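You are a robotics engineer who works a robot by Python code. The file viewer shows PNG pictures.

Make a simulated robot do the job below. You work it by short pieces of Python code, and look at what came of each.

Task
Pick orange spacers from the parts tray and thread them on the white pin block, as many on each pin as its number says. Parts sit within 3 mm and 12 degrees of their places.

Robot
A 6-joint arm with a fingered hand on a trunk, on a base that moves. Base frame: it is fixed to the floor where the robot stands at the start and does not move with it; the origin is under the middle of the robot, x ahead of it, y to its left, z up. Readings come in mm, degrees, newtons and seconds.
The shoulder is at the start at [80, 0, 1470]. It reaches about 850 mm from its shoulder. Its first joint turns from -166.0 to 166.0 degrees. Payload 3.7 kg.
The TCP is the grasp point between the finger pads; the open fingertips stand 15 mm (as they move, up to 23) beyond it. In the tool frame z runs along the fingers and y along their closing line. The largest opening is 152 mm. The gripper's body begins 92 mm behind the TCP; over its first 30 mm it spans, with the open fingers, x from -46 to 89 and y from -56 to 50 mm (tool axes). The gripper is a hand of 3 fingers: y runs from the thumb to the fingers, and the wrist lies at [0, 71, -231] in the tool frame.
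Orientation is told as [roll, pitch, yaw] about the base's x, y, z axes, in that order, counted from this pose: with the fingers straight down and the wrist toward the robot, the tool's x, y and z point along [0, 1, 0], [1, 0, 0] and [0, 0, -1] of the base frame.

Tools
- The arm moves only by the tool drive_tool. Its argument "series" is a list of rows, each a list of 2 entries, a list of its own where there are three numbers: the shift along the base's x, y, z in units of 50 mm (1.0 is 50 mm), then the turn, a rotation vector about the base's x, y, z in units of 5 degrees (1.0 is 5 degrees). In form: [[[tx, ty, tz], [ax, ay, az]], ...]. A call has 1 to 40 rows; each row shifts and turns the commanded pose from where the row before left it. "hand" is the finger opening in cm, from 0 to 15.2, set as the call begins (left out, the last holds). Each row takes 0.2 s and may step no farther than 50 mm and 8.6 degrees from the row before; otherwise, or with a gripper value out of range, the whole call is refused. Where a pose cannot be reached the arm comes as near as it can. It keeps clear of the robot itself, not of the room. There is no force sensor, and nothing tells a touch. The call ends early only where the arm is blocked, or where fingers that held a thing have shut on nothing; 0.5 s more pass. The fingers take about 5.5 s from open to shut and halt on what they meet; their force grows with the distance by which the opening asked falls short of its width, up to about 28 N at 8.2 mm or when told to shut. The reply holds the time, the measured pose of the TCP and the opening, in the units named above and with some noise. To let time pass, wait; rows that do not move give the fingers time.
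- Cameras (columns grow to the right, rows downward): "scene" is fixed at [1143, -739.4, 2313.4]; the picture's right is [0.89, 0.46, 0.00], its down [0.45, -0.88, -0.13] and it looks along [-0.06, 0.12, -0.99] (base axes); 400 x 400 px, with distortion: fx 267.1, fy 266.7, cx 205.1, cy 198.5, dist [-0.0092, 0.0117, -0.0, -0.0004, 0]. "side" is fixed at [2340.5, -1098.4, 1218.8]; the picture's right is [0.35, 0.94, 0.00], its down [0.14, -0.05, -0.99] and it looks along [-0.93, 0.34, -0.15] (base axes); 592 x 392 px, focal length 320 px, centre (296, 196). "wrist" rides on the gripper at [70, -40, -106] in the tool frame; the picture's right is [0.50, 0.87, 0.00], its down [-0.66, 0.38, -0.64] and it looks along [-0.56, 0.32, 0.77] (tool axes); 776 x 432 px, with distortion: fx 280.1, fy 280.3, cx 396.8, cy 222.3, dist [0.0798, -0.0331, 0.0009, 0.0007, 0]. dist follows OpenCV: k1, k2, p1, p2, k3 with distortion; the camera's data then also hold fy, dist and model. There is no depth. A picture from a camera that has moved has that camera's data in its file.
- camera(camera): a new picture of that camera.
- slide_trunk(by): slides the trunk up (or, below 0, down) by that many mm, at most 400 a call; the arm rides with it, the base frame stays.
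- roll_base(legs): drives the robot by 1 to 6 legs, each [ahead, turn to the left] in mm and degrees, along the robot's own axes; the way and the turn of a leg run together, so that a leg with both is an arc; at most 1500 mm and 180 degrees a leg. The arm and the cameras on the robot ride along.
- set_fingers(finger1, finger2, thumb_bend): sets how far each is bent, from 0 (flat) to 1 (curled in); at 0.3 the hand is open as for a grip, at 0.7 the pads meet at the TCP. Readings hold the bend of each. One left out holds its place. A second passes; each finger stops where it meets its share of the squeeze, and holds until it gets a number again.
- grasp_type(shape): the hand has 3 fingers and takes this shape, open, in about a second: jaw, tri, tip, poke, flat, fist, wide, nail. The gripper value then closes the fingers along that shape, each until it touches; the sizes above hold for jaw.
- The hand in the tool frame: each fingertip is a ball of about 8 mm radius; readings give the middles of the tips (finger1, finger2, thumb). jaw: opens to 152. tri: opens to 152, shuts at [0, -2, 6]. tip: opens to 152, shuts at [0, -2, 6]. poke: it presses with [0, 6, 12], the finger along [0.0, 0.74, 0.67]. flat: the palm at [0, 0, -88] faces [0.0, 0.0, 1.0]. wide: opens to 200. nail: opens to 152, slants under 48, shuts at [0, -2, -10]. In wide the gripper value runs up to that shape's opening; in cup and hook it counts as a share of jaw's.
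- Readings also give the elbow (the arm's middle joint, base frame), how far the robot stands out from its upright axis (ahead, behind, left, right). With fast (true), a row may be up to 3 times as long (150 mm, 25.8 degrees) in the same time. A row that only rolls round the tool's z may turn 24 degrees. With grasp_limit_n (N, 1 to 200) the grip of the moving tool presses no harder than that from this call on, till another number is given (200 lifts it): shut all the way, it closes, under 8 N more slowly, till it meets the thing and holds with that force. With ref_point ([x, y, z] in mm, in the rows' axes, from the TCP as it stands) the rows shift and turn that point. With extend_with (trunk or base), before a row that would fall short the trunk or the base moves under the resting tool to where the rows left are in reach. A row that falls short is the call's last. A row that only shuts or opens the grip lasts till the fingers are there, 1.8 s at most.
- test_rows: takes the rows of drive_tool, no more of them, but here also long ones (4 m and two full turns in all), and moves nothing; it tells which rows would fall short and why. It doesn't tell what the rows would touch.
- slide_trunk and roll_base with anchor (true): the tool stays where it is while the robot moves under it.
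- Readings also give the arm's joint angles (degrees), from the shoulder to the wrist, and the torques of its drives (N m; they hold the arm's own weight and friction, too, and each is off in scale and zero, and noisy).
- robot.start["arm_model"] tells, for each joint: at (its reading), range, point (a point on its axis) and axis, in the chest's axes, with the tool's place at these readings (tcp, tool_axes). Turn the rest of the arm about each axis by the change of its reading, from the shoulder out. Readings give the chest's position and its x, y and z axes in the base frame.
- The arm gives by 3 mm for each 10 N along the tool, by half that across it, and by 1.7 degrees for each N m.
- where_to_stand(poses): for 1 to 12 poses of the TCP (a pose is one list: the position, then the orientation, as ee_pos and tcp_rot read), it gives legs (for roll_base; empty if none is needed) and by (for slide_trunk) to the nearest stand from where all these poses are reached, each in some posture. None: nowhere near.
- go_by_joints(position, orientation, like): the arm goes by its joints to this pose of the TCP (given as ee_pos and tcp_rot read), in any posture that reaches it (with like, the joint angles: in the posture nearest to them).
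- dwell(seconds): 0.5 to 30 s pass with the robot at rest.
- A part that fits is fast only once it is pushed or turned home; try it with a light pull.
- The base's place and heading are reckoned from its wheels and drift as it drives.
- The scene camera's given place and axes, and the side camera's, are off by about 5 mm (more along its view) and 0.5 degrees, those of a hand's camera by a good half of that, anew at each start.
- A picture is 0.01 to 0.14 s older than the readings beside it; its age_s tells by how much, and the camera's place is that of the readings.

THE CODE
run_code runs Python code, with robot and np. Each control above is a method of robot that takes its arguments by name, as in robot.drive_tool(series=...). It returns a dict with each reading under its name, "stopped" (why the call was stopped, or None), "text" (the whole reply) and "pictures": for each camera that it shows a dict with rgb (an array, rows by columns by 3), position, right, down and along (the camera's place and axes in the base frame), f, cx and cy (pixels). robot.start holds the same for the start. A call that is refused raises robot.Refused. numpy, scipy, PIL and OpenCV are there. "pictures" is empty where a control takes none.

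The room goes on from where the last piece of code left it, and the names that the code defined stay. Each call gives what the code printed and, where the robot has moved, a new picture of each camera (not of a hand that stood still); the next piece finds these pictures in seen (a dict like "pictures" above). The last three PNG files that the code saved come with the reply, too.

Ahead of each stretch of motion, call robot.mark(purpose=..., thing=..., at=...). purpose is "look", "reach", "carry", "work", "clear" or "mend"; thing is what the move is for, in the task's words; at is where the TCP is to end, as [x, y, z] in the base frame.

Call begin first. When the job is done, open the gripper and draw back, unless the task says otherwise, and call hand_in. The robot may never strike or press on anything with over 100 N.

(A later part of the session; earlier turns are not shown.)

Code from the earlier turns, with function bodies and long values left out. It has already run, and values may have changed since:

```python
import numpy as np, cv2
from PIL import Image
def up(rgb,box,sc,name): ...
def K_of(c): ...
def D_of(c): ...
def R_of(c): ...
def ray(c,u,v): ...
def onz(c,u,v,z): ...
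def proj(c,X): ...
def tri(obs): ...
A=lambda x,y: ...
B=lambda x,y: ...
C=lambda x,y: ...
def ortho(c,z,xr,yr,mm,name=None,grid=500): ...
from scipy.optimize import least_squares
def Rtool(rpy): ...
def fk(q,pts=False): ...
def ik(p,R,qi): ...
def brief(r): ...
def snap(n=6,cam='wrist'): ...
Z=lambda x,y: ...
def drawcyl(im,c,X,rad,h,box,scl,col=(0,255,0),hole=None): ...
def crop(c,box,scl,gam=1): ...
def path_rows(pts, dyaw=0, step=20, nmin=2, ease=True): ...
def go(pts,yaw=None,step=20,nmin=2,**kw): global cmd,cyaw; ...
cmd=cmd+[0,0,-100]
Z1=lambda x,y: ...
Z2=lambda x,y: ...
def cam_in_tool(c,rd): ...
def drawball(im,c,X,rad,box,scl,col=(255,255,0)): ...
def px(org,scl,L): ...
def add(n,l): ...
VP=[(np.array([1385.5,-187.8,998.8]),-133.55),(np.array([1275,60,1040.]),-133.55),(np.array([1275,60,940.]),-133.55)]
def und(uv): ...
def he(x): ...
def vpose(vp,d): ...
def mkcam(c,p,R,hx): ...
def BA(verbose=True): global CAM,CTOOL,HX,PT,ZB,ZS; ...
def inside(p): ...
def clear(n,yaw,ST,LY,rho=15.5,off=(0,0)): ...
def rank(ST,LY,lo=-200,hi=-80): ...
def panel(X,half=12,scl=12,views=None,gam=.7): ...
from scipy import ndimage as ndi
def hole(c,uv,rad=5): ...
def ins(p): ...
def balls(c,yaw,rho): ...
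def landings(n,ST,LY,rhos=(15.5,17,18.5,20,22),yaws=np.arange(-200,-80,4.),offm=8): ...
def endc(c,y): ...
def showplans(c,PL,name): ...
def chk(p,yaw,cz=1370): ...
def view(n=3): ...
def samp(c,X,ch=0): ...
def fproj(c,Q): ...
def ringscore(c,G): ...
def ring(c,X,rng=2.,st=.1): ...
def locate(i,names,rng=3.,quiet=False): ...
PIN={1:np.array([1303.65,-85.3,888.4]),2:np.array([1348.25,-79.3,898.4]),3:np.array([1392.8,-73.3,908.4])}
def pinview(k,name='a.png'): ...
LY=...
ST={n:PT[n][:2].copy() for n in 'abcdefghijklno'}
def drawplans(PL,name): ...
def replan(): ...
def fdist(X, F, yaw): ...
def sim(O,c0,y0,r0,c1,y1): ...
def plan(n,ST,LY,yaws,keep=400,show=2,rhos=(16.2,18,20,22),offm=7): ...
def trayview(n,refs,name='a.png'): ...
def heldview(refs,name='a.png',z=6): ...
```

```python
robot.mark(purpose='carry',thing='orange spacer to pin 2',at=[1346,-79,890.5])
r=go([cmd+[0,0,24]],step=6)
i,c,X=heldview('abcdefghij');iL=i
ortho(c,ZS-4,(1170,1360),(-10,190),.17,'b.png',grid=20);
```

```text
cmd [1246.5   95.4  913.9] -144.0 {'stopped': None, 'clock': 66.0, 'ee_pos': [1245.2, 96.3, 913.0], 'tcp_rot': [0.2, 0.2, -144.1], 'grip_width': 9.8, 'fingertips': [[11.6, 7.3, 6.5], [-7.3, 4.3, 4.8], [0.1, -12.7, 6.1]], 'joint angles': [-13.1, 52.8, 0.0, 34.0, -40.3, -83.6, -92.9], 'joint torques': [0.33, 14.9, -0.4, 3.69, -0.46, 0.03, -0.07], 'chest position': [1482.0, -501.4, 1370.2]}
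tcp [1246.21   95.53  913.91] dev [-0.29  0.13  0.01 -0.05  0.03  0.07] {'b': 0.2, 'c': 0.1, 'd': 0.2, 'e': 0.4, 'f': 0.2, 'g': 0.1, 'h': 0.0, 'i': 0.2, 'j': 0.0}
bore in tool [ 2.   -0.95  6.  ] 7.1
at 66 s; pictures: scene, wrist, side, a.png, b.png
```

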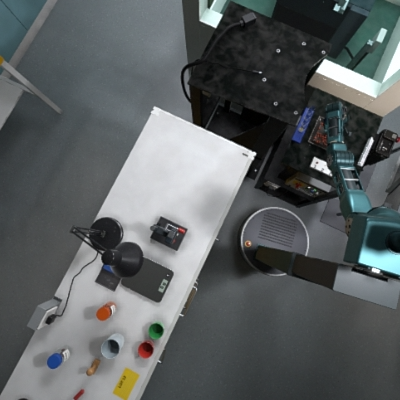

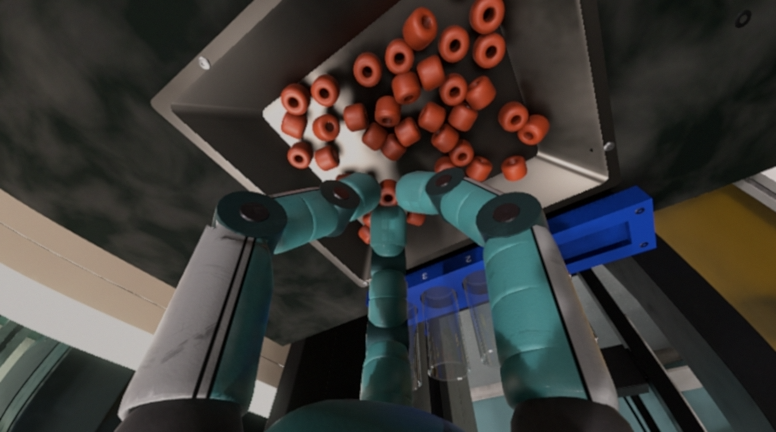

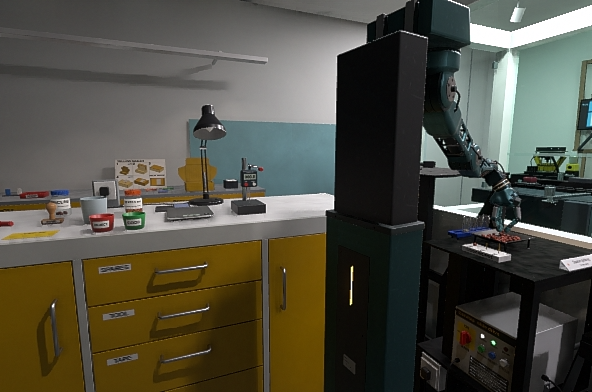

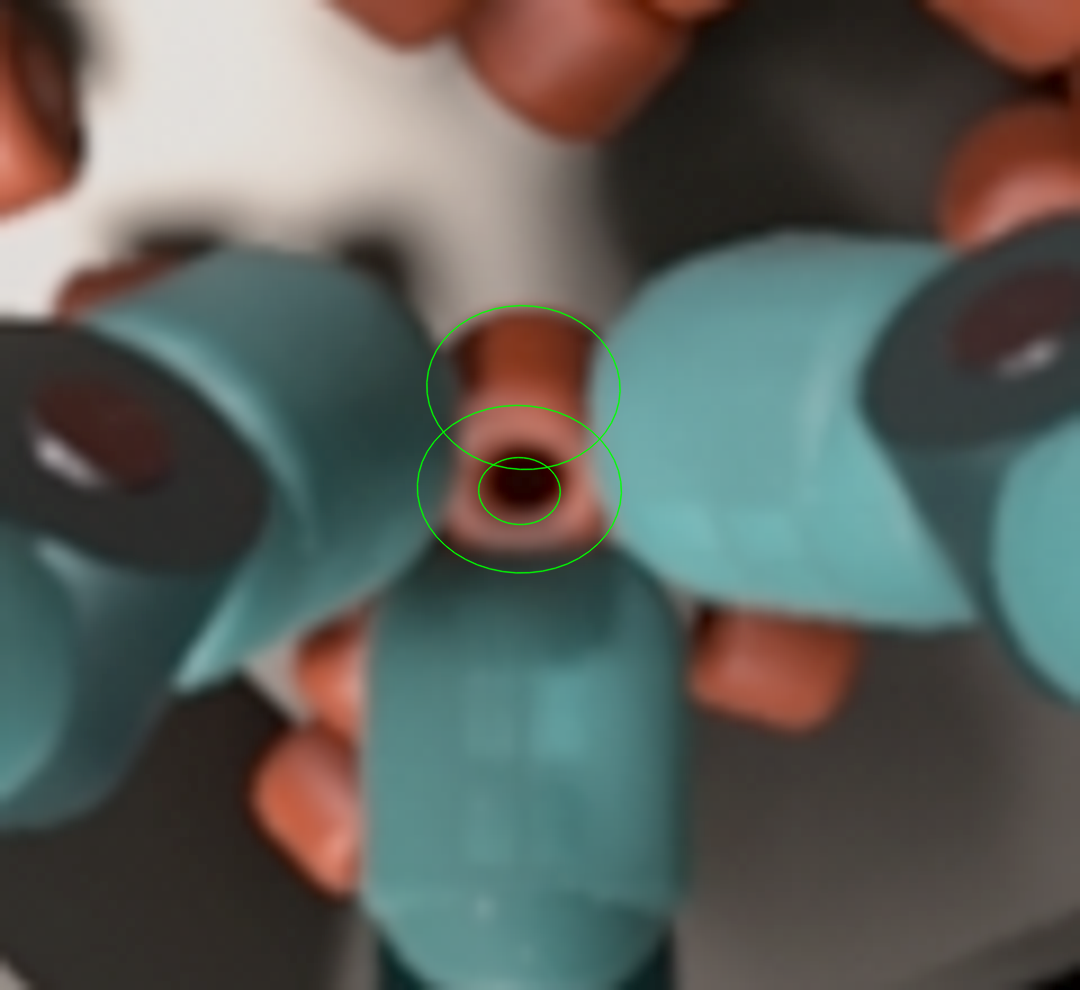

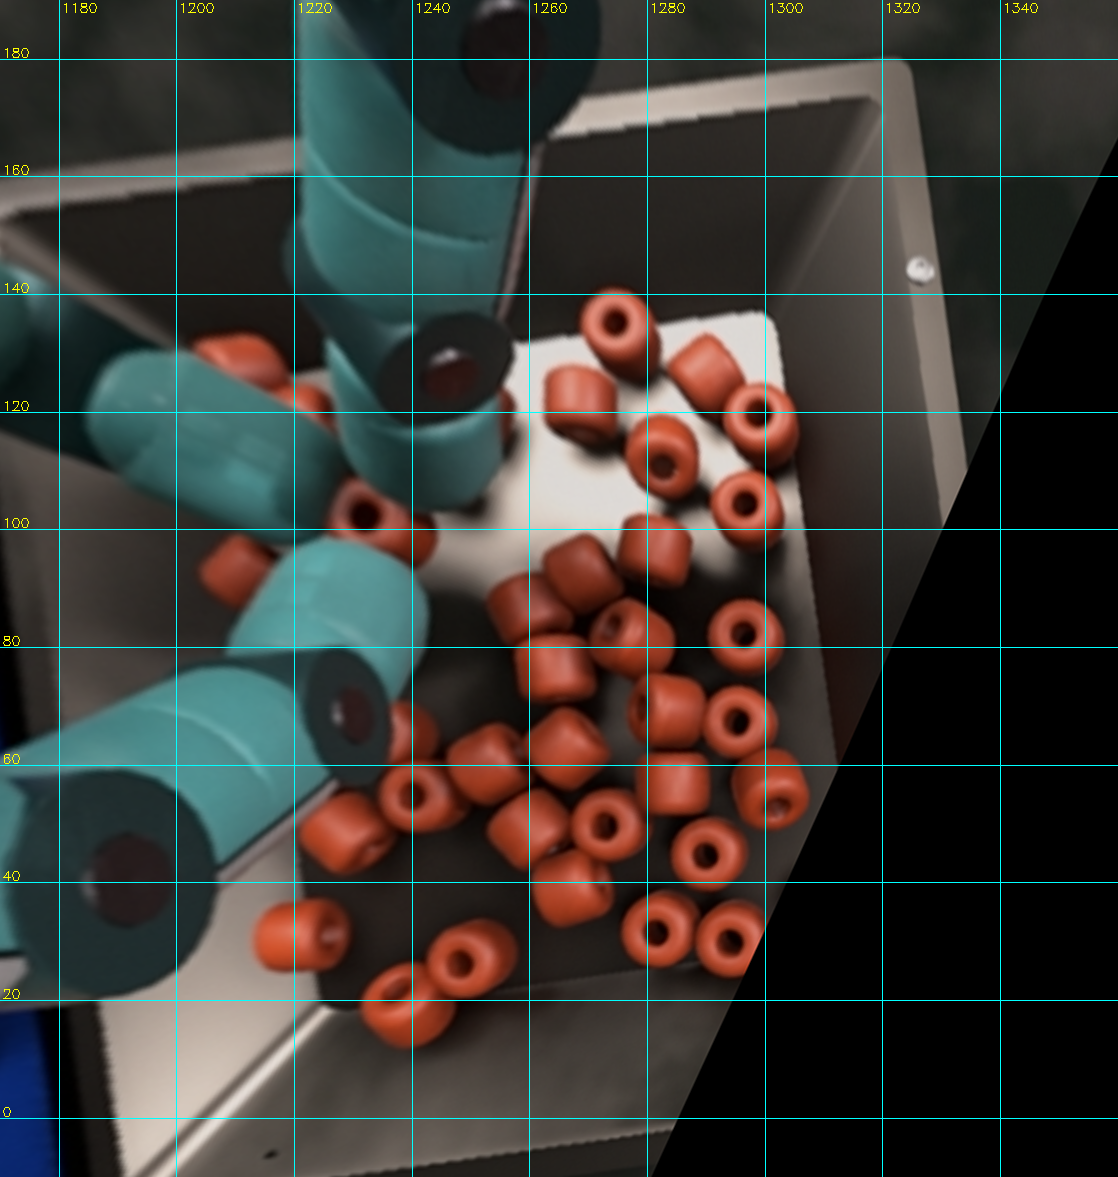

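```python
sp=X.copy()
def over(k,yaw,sp,dz=5.5): 
    p=PIN[k]-Rtool([0,0,yaw])@sp;p[2]=PIN[k][2]+16+dz;return p
p=over(2,-142,sp);print(p,chk(p+[0,0,10],-142))
r=go([[1259,72,927],p+[-10,20,11],p],yaw=-142,step=22)
i,c=pinview(2)
box=(200,0,680,260);im=crop(c,box,3)
for k in PIN: drawcyl(im,c,PIN[k],1.3,5+10*k,box,3,col=(0,0,255))
Image.fromarray(im).save('b.png')
```

```text
[1346.27  -78.31  919.9 ] (array([ -12.41,   12.86,    0.  ,  110.7 ,  -42.44, -109.86, -118.93]), np.float64(1.46823926811058e-10))
cmd [1346.27  -78.31  919.9 ] -142.0 {'stopped': None, 'clock': 68.5, 'ee_pos': [1345.9, -79.4, 920.1], 'tcp_rot': [0.2, -0.2, -142.0], 'grip_width': 9.6, 'fingertips': [[11.6, 7.3, 6.5], [-7.3, 4.3, 4.8], [0.1, -12.7, 6.1]], 'joint angles': [-12.7, 12.3, 0.0, 108.9, -42.0, -108.4, -117.3], 'joint torques': [0.33, 8.46, -0.45, 3.77, -0.4, 0.18, -0.1], 'chest position': [1482.1, -501.7, 1370.2]}
at 68 s; pictures: scene, wrist, side, a.png, b.png
```

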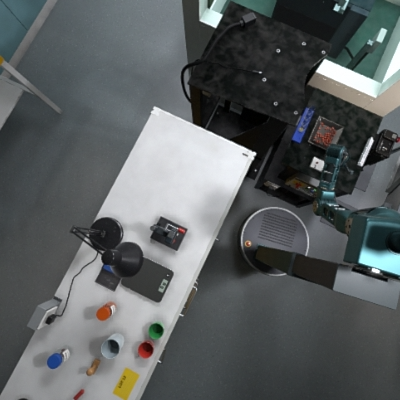

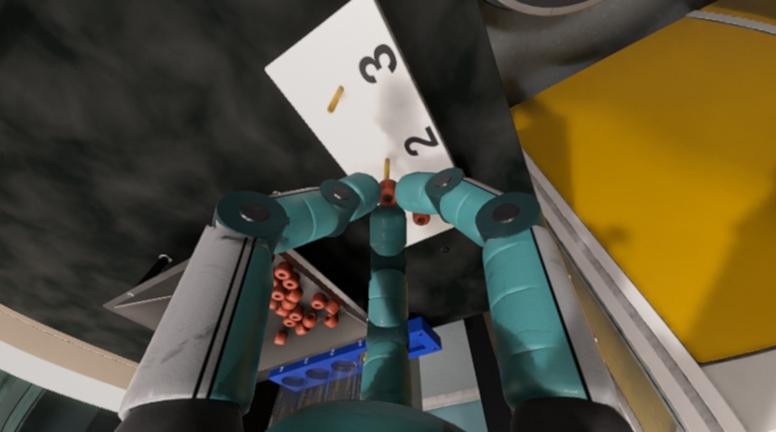

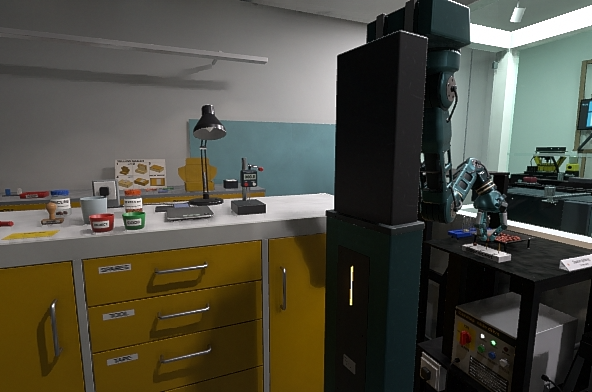

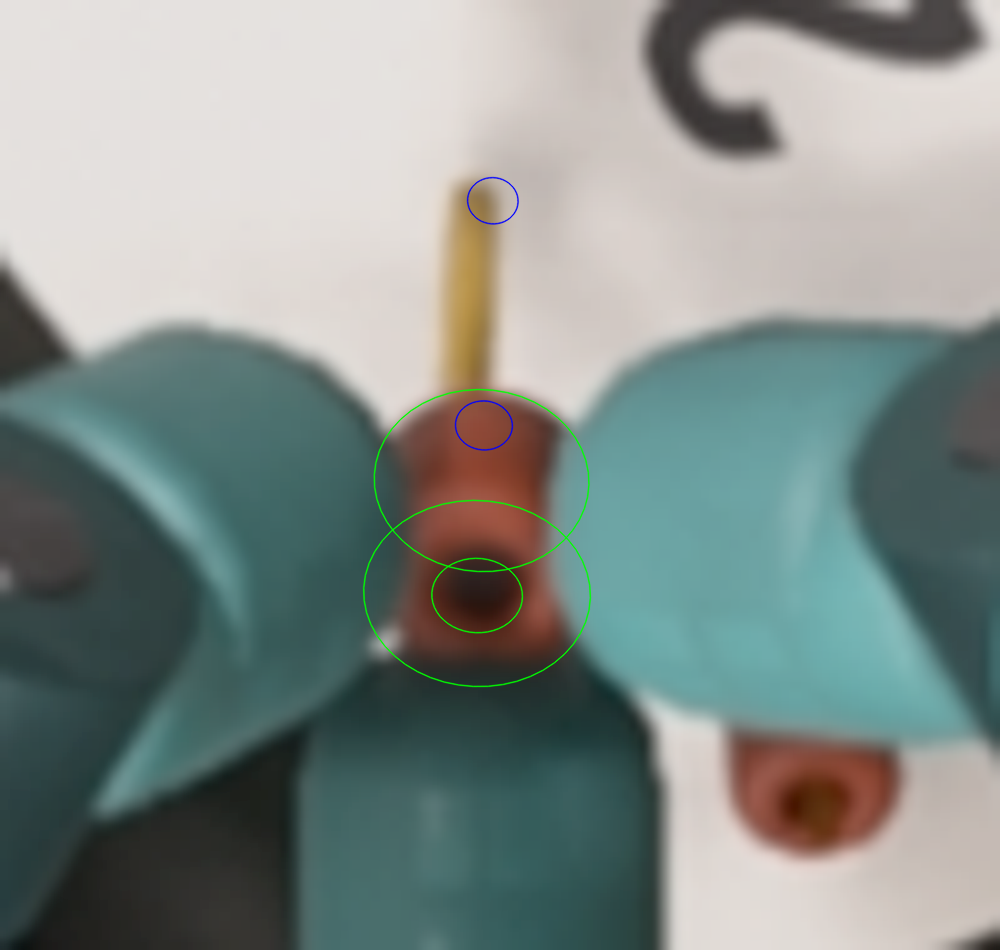

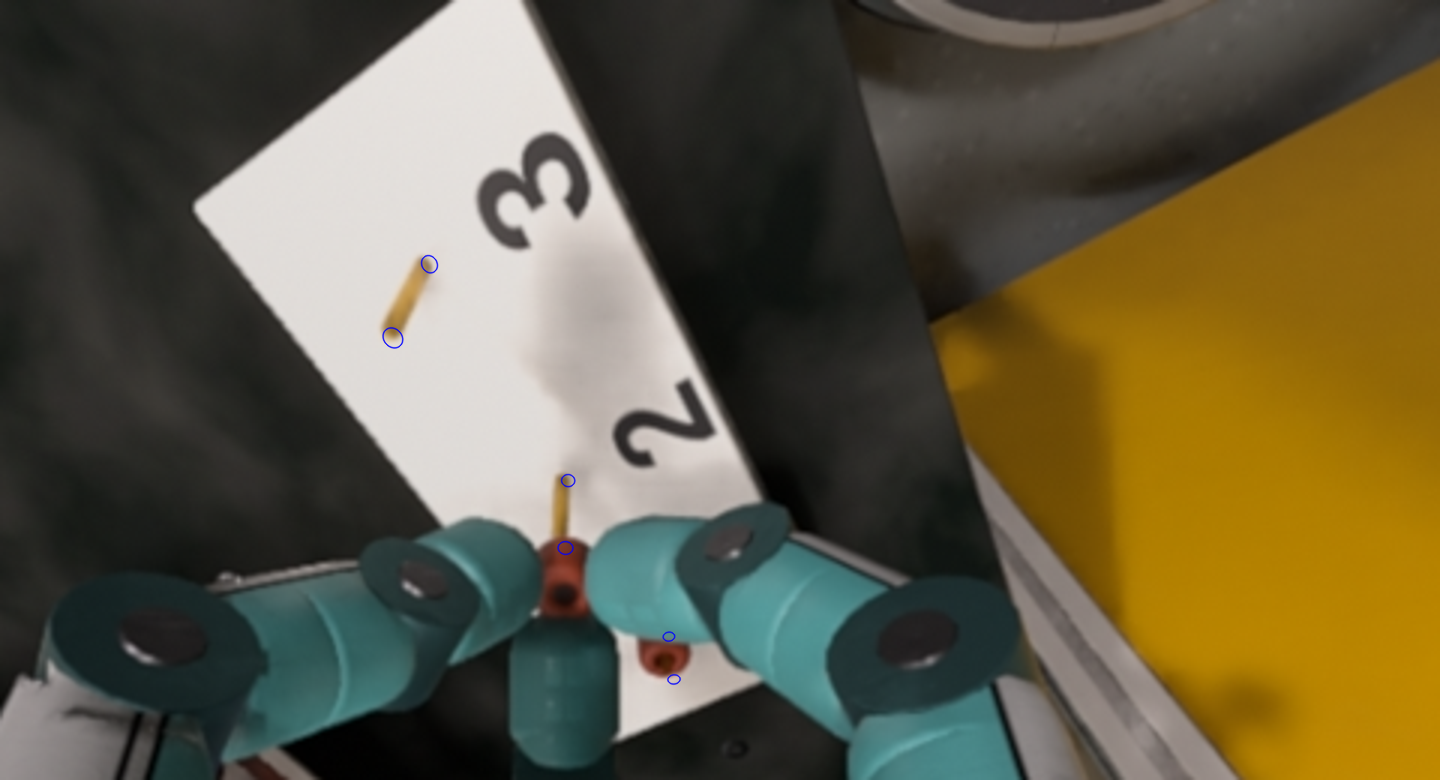

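```python
iP=i
def fitpose(i,Xs,U,w=.3):
    c=CAM[i];f=lambda d:np.r_[((proj(mkcam(c,*vpose(VP[i],d),HX),np.array(Xs))-np.array(U))/w).ravel(),d[:3]/np.array([1,1,.6]),d[3:]/.12]
    r=least_squares(f,np.zeros(6),loss='soft_l1');CAM[i]=mkcam(c,*vpose(VP[i],r.x),HX);print('dev',r.x,'res',r.fun[:-6]*w)
B2=np.r_[PIN[2][:2],ZB];B3=np.r_[PIN[3][:2],ZB]
fitpose(i,[B2,B3,PT['screw']],[px((340,140),10,[(475,199)])[0],px((200,0),3,[(424,265)])[0],px((200,0),3,[(735,748)])[0]])
def white(c):
    f=c['f32'];return f.min(2)
def bad(c):
    f=c['f32'];teal=(f[...,1]>f[...,0]*1.15+4);col=(f[...,0]>f[...,2]*1.5+8);return ndi.binary_dilation(teal|col,iterations=4).astype(np.float32)
def edges_from(c):
    mm=.2;xs=np.arange(1268,1432,mm);ys=np.arange(-128,-36,mm);X,Y=np.meshgrid(xs,ys);Q=np.stack([X,Y,0*X+ZB],-1)
    G=ndi.gaussian_filter(samp(c,Q,white(c)),1.2);Bd=samp(c,Q,bad(c));uv=fproj(c,Q.reshape(-1,3)).reshape(*X.shape,2)
    ok=(Bd<.01)&(uv[...,0]>4)&(uv[...,0]<771)&(uv[...,1]>4)&(uv[...,1]<168)
    gy,gx=np.gradient(G);M=np.hypot(gx,gy);E=(cv2.Canny(G.astype(np.uint8),50,80)>0)&ok
    jj,ii=np.nonzero(E);s_=np.arange(0,len(jj),4);jj,ii=jj[s_],ii[s_]
    N=np.c_[gx[jj,ii],gy[jj,ii],0*ii]/M[jj,ii][:,None];Pq=Q[jj,ii];t,_=edge_off(c,Pq,N,.8);return Pq+t[:,None]*N,N
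def edge_off(c,Pq,N,rng):
    ts=np.arange(-rng-.4,rng+.41,.1);pr=samp(c,Pq[:,None]+ts[None,:,None]*N[:,None],white(c));g=ndi.gaussian_filter1d(pr,3,axis=1,order=1,mode='nearest')*10
    j=g.argmax(1);gm=g.max(1);W=np.maximum(0,g-.7*gm[:,None])*(abs(ts[None]-ts[j][:,None])<.9);return (W*ts).sum(1)/(W.sum(1)+1e-9),gm
def blockloc(i):
    d=np.zeros(6);c=CAM[i]=mkcam(CAM[i],*vpose(VP[i],d),HX);Bd=bad(c)
    for rng in(2.5,1.5,.9):
        uv=fproj(c,EP);t,g=edge_off(c,EP,EN,rng)
        ok=(uv[:,0]>6)&(uv[:,0]<770)&(uv[:,1]>6)&(uv[:,1]<300)&(samp(c,EP,Bd)<.01)&(g>35)&(abs(t)<rng)
        Pq,N=EP[ok],EN[ok];U=fproj(c,Pq+t[ok,None]*N);dirs=np.c_[und(U),np.ones(len(U))]
        def f(d):
            cc=mkcam(c,*vpose(VP[i],d),HX);D_=dirs@R_of(cc);Xw=cc['position']+D_*((ZB-cc['position'][2])/D_[:,2])[:,None]
            return np.r_[((Xw-Pq)*N).sum(1)/.3,d[:3]/np.array([1,1,.6]),d[3:]/.12]
        r=least_squares(f,d,loss='cauchy',f_scale=1.5);d=r.x;c=mkcam(c,*vpose(VP[i],d),HX)
    CAM[i]=c;print('blockloc n',ok.sum(),'dev',d,'med',round(float(np.median(abs(r.fun[:-6]))*.3),2));return c
EP,EN=edges_from(CAM[8]);print(len(EP))
c=blockloc(iP)
print('pin2',onz(c,*px((340,140),10,[(475,199)])[0],ZB),'pin3',onz(c,*px((200,0),3,[(424,265)])[0],ZB),'spacer',c['tcp']+c['Rt']@sp)
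e2=edges_from(c);EP=np.vstack([EP,e2[0]]);EN=np.vstack([EN,e2[1]])
box=(250,0,480,200);im=crop(c,box,6)
for u,v in fproj(c,EP): cv2.circle(im,(int((u+.5-250)*6),int((v+.5)*6)),1,(0,255,0),-1)
for k in PIN: drawcyl(im,c,PIN[k],1.5,5+10*k,box,6,col=(0,0,255))
Image.fromarray(im).save('a.png')
```

```text
dev [ 0.15 -1.18  1.44 -0.02  0.12  0.01] res [-0.03 -0.11 -0.02 -0.03  0.14  0.53]
411
blockloc n 333 dev [-0.07 -2.74  1.58  2.02  0.09 -0.14] med 0.11
pin2 [1347.9   -79.11  873.55] pin3 [1392.53  -73.18  873.55] spacer [1348.17  -81.84  915.45]
at 68 s; pictures: a.png
```

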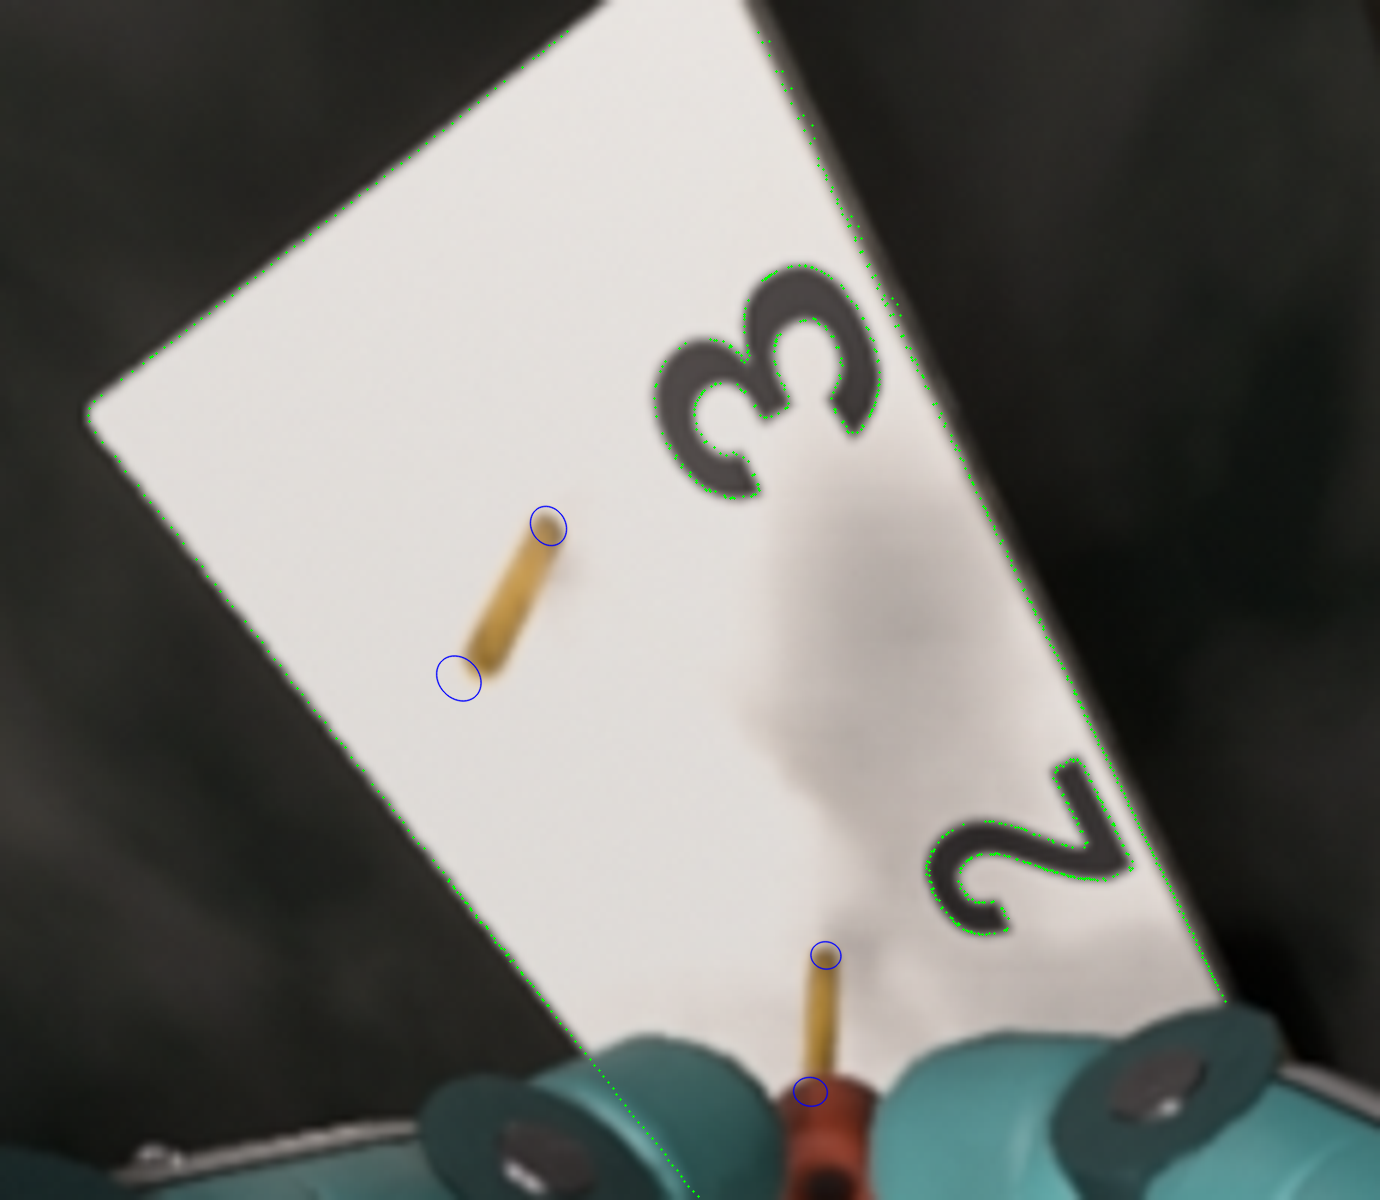

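```python
def blockloc(i,extra=()):
    d=np.zeros(6);c=CAM[i]=mkcam(CAM[i],*vpose(VP[i],d),HX);Bd=bad(c)
    for rng in(2.5,1.5,.9):
        uv=fproj(c,EP);t,g=edge_off(c,EP,EN,rng)
        ok=(uv[:,0]>6)&(uv[:,0]<770)&(uv[:,1]>6)&(uv[:,1]<300)&(samp(c,EP,Bd)<.01)&(g>35)&(abs(t)<rng)
        Pq,N=EP[ok],EN[ok];U=fproj(c,Pq+t[ok,None]*N);dirs=np.c_[und(U),np.ones(len(U))];wt=np.sqrt(60/max(60,len(U)))
        def f(d):
            cc=mkcam(c,*vpose(VP[i],d),HX);D_=dirs@R_of(cc);Xw=cc['position']+D_*((ZB-cc['position'][2])/D_[:,2])[:,None]
            e=((Xw-Pq)*N).sum(1)/.25;e=e/(1+e*e/4)**.25
            return np.r_[e*wt,np.ravel([(proj(cc,X)[0]-uv)/.3 for X,uv in extra]),d[:3]/np.array([1,1,.8]),d[3:]/.1]
        r=least_squares(f,d);d=r.x;c=mkcam(c,*vpose(VP[i],d),HX)
    CAM[i]=c;print('blockloc n',ok.sum(),'dev',d,'med',round(float(np.median(abs(r.fun[:len(U)]))*.25/wt),2));return c
EP,EN=edges_from(CAM[8])
c=blockloc(iP,[(PT['screw'],px((200,0),3,[(735,748)])[0])])
b2=onz(c,*px((340,140),10,[(475,199)])[0],ZB);b3=onz(c,*px((250,0),6,[(548,530)])[0],ZB)
print('pin2',b2,'pin3',b3,'tip3',onz(c,*px((250,0),6,[(482,673)])[0],908.4),'spacer',c['tcp']+c['Rt']@sp)
e2=edges_from(c);EP=np.vstack([EP,e2[0]]);EN=np.vstack([EN,e2[1]])
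print([(n,ring(c,PT[n],3,.15)[0]-PT[n]) for n in 'co'])
```

```text
blockloc n 334 dev [ 0.1  -1.22  1.71  0.05  0.08 -0.02] med 0.14
pin2 [1348.03  -79.21  873.55] pin3 [1392.71  -73.23  873.55] tip3 [1392.69  -73.85  908.4 ] spacer [1348.34  -80.52  915.61]
[('c', array([-0.86,  1.61, -0.  ])), ('o', array([-1.07,  1.66, -0.  ]))]
at 68 s; pictures: none, as the robot has not moved
```

```python
PIN[2][:2]=[1348.2,-79.25];PIN[3][:2]=[1392.75,-73.3]
def pinview(k,name='a.png'):
    i=view();c=blockloc(i)
    box=(340,130,440,230);im=crop(c,box,9,.8)
    drawcyl(im,CTOOL,sp,5.5,-10,box,9,hole=2.2);drawcyl(im,c,PIN[k],1.5,5+10*k,box,9,col=(0,0,255))
    Image.fromarray(im).save(name);b=c['tcp']+c['Rt']@(sp+[0,0,10]);e=PIN[k]-b;print('pin tip - spacer bottom',e);return i,c,e
r=go([cmd+[0,1.3,-5]],step=2.5)
i,c,e=pinview(2)
```

```text
cmd [1346.27  -77.01  914.9 ] -142.0 {'stopped': None, 'clock': 69.6, 'ee_pos': [1346.7, -77.8, 914.3], 'tcp_rot': [-0.2, 0.0, -142.1], 'grip_width': 9.7, 'fingertips': [[11.6, 7.3, 6.5], [-7.3, 4.3, 4.8], [0.1, -12.7, 6.1]], 'joint angles': [-12.6, 11.9, 0.0, 108.2, -41.6, -107.2, -116.2], 'joint torques': [0.54, 8.11, -0.22, 3.55, -0.39, 0.27, -0.1], 'chest position': [1482.2, -501.7, 1370.2]}
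blockloc n 804 dev [ 0.08 -0.96  0.73  0.03 -0.   -0.06] med 0.06
pin tip - spacer bottom [-0.13 -0.29 -1.23]
at 70 s; pictures: scene, wrist, side, a.png
```

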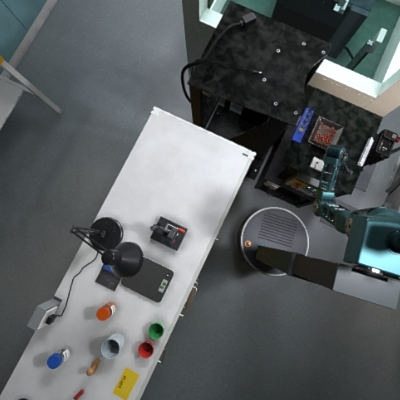

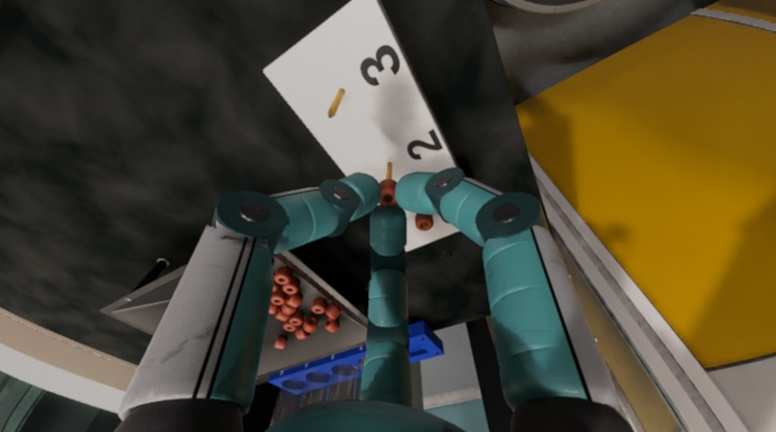

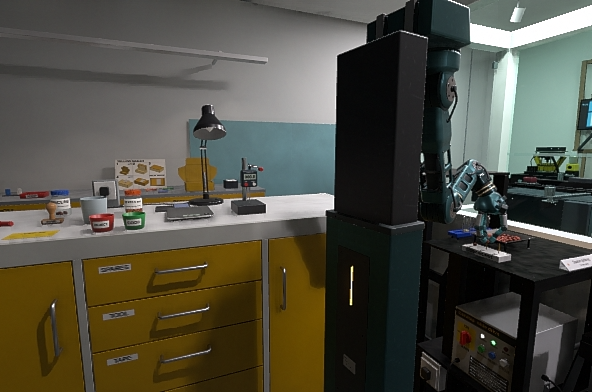

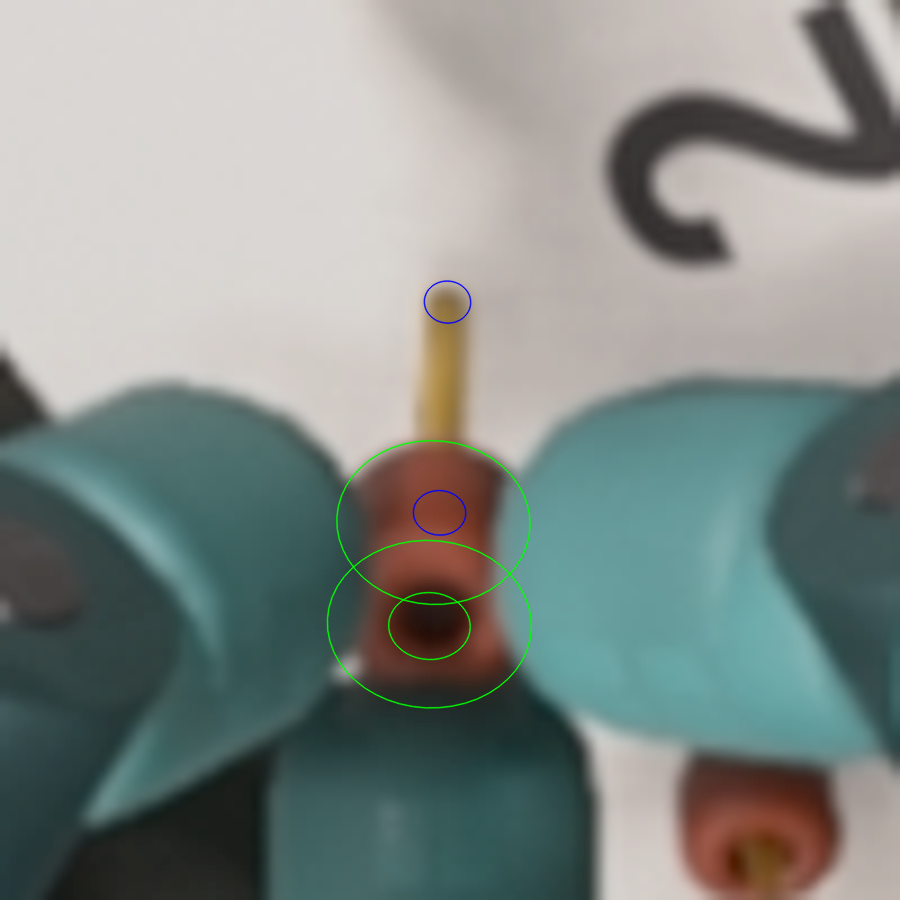

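```python
r=go([cmd+[0,0,-9]],step=2.5)
i,c,e=pinview(2)
```

```text
cmd [1346.27  -77.01  905.9 ] -142.0 {'stopped': None, 'clock': 70.9, 'ee_pos': [1344.9, -75.8, 904.7], 'tcp_rot': [-0.2, -0.1, -142.1], 'grip_width': 9.4, 'fingertips': [[11.6, 7.3, 6.5], [-7.3, 4.3, 4.8], [0.1, -12.7, 6.1]], 'joint angles': [-12.6, 11.4, 0.0, 106.8, -41.2, -105.8, -114.9], 'joint torques': [0.49, 7.67, -0.35, 3.98, -0.4, 0.21, -0.05], 'chest position': [1482.0, -501.5, 1370.2]}
blockloc n 784 dev [-0.26 -0.28  0.84  0.04 -0.01 -0.05] med 0.06
pin tip - spacer bottom [ 0.21 -0.98  7.66]
at 71 s; pictures: scene, wrist, side, a.png
```

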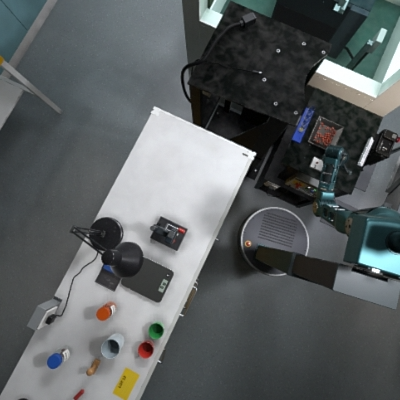

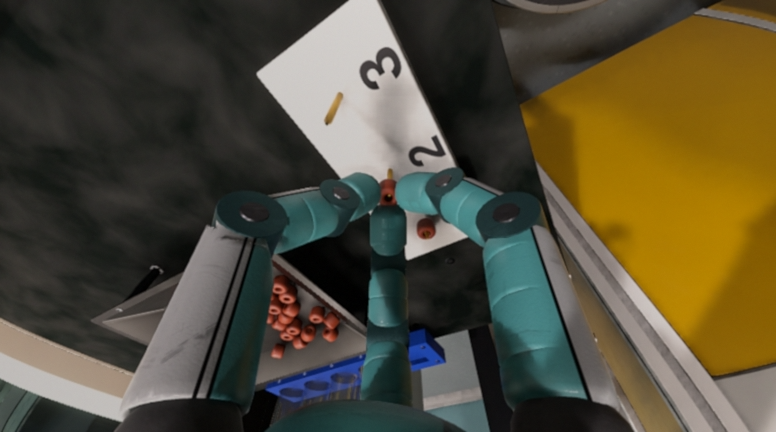

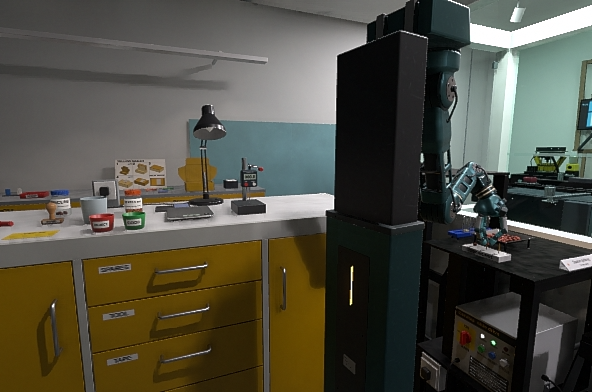

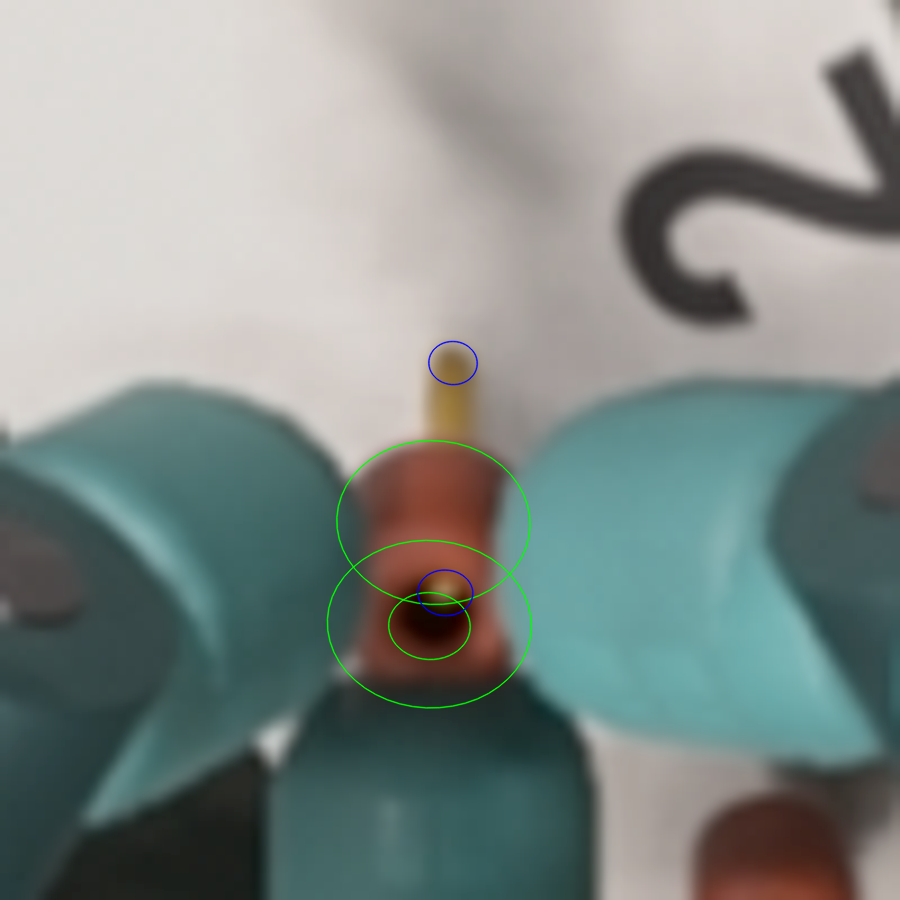

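```python
r=go([cmd+[.3,-.9,-4],[cmd[0]+.4,cmd[1]-1.1,890.3]],step=4)
i,c,e=pinview(2)
X,q=ring(CAM[iL],PT['l'],3,.15);print('l',X,q);PT['l']=X
for n in 'klo': print(n,ring(c,PT[n],3,.15)[0]-PT[n])
PT['k']=PT['k']+[-.3,-.8,0]
def mv(a,b):
    j=np.argmin(np.linalg.norm(LY-a,axis=1));LY[j]=b
mv((1254.8,83.8),(1259.7,86.3));mv((1265.5,96.2),(1269,92.4));mv((1220,87.5),(1213,91));mv((1243,107.6),(1244,110));mv((1253,61),(1253.3,60.2))
del ST['n'];ST['k']=PT['k'][:2].copy();ST['l']=PT['l'][:2].copy()
PL=replan()
ortho(c,ZS-4,(1190,1330),(0,160),.17,'b.png',grid=20);
```

```text
cmd [1346.67  -78.11  890.3 ] -142.0 {'stopped': None, 'clock': 72.2, 'ee_pos': [1346.6, -76.7, 888.6], 'tcp_rot': [-0.2, -0.1, -142.1], 'grip_width': 9.4, 'fingertips': [[11.6, 7.3, 6.5], [-7.3, 4.3, 4.8], [0.1, -12.7, 6.1]], 'joint angles': [-12.6, 10.4, 0.0, 104.5, -40.6, -103.3, -112.7], 'joint torques': [0.45, 7.15, -0.17, 3.86, -0.42, 0.22, -0.1], 'chest position': [1482.0, -501.5, 1370.2]}
blockloc n 623 dev [-0.35  0.02  0.5   0.04  0.02 -0.08] med 0.07
pin tip - spacer bottom [-0.09 -0.18 23.6 ]
l [1242.36   54.84  885.16] 7.643016
k [-1.5   0.65  0.  ]
l [-0.37  1.61 -0.  ]
o [-0.31  0.99 -0.  ]
n=l cost=3.83 c0=[1239.36   56.84] yaw=-108.0 rho=20.0 move=[0. 0.] ov=-4.2 ovS=-0.6 wall=0.5 trap=35 dT=3.5 dS=30
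n=k cost=4.04 c0=[1236.1    65.05] yaw=-144.0 rho=20.0 move=[0. 0.] ov=-4.5 ovS=-3.8 wall=0.0 trap=35 dT=1.1 dS=37
n=j cost=6.09 c0=[1273.77  130.07] yaw=-152.0 rho=18.0 move=[ 0.5  -3.56] ov=-4.4 ovS=8.5 wall=3.8 trap=35 dT=6.4 dS=29
n=o cost=6.63 c0=[1249.08   32.41] yaw=-96.0 rho=18.0 move=[-0.03  0.2 ] ov=-5.3 ovS=-4.7 wall=2.0 trap=90 dT=5.1 dS=35
n=h cost=7.18 c0=[1297.22  103.13] yaw=-124.0 rho=22.0 move=[-2.04 -0.29] ov=-4.3 ovS=-4.3 wall=4.5 trap=43 dT=1.7 dS=36
n=g cost=7.4 c0=[1299.     79.57] yaw=-108.0 rho=16.2 move=[0. 0.] ov=-7.9 ovS=-4.0 wall=0.5 trap=90 dT=2.8 dS=38
n=f cost=7.48 c0=[1298.81   68.14] yaw=-112.0 rho=22.0 move=[0. 0.] ov=-7.1 ovS=-2.1 wall=0.6 trap=36 dT=3.2 dS=56
n=e cost=7.49 c0=[1272.1    48.96] yaw=-96.0 rho=16.2 move=[0. 0.] ov=-7.0 ovS=-6.7 wall=0.0 trap=44 dT=2.2 dS=64
n=i cost=8.03 c0=[1296.45  118.92] yaw=-112.0 rho=20.0 move=[-1.07 -0.15] ov=-6.8 ovS=-2.8 wall=2.6 trap=36 dT=3.8 dS=32
at 72 s; pictures: scene, wrist, side, a.png, p.png, b.png
```

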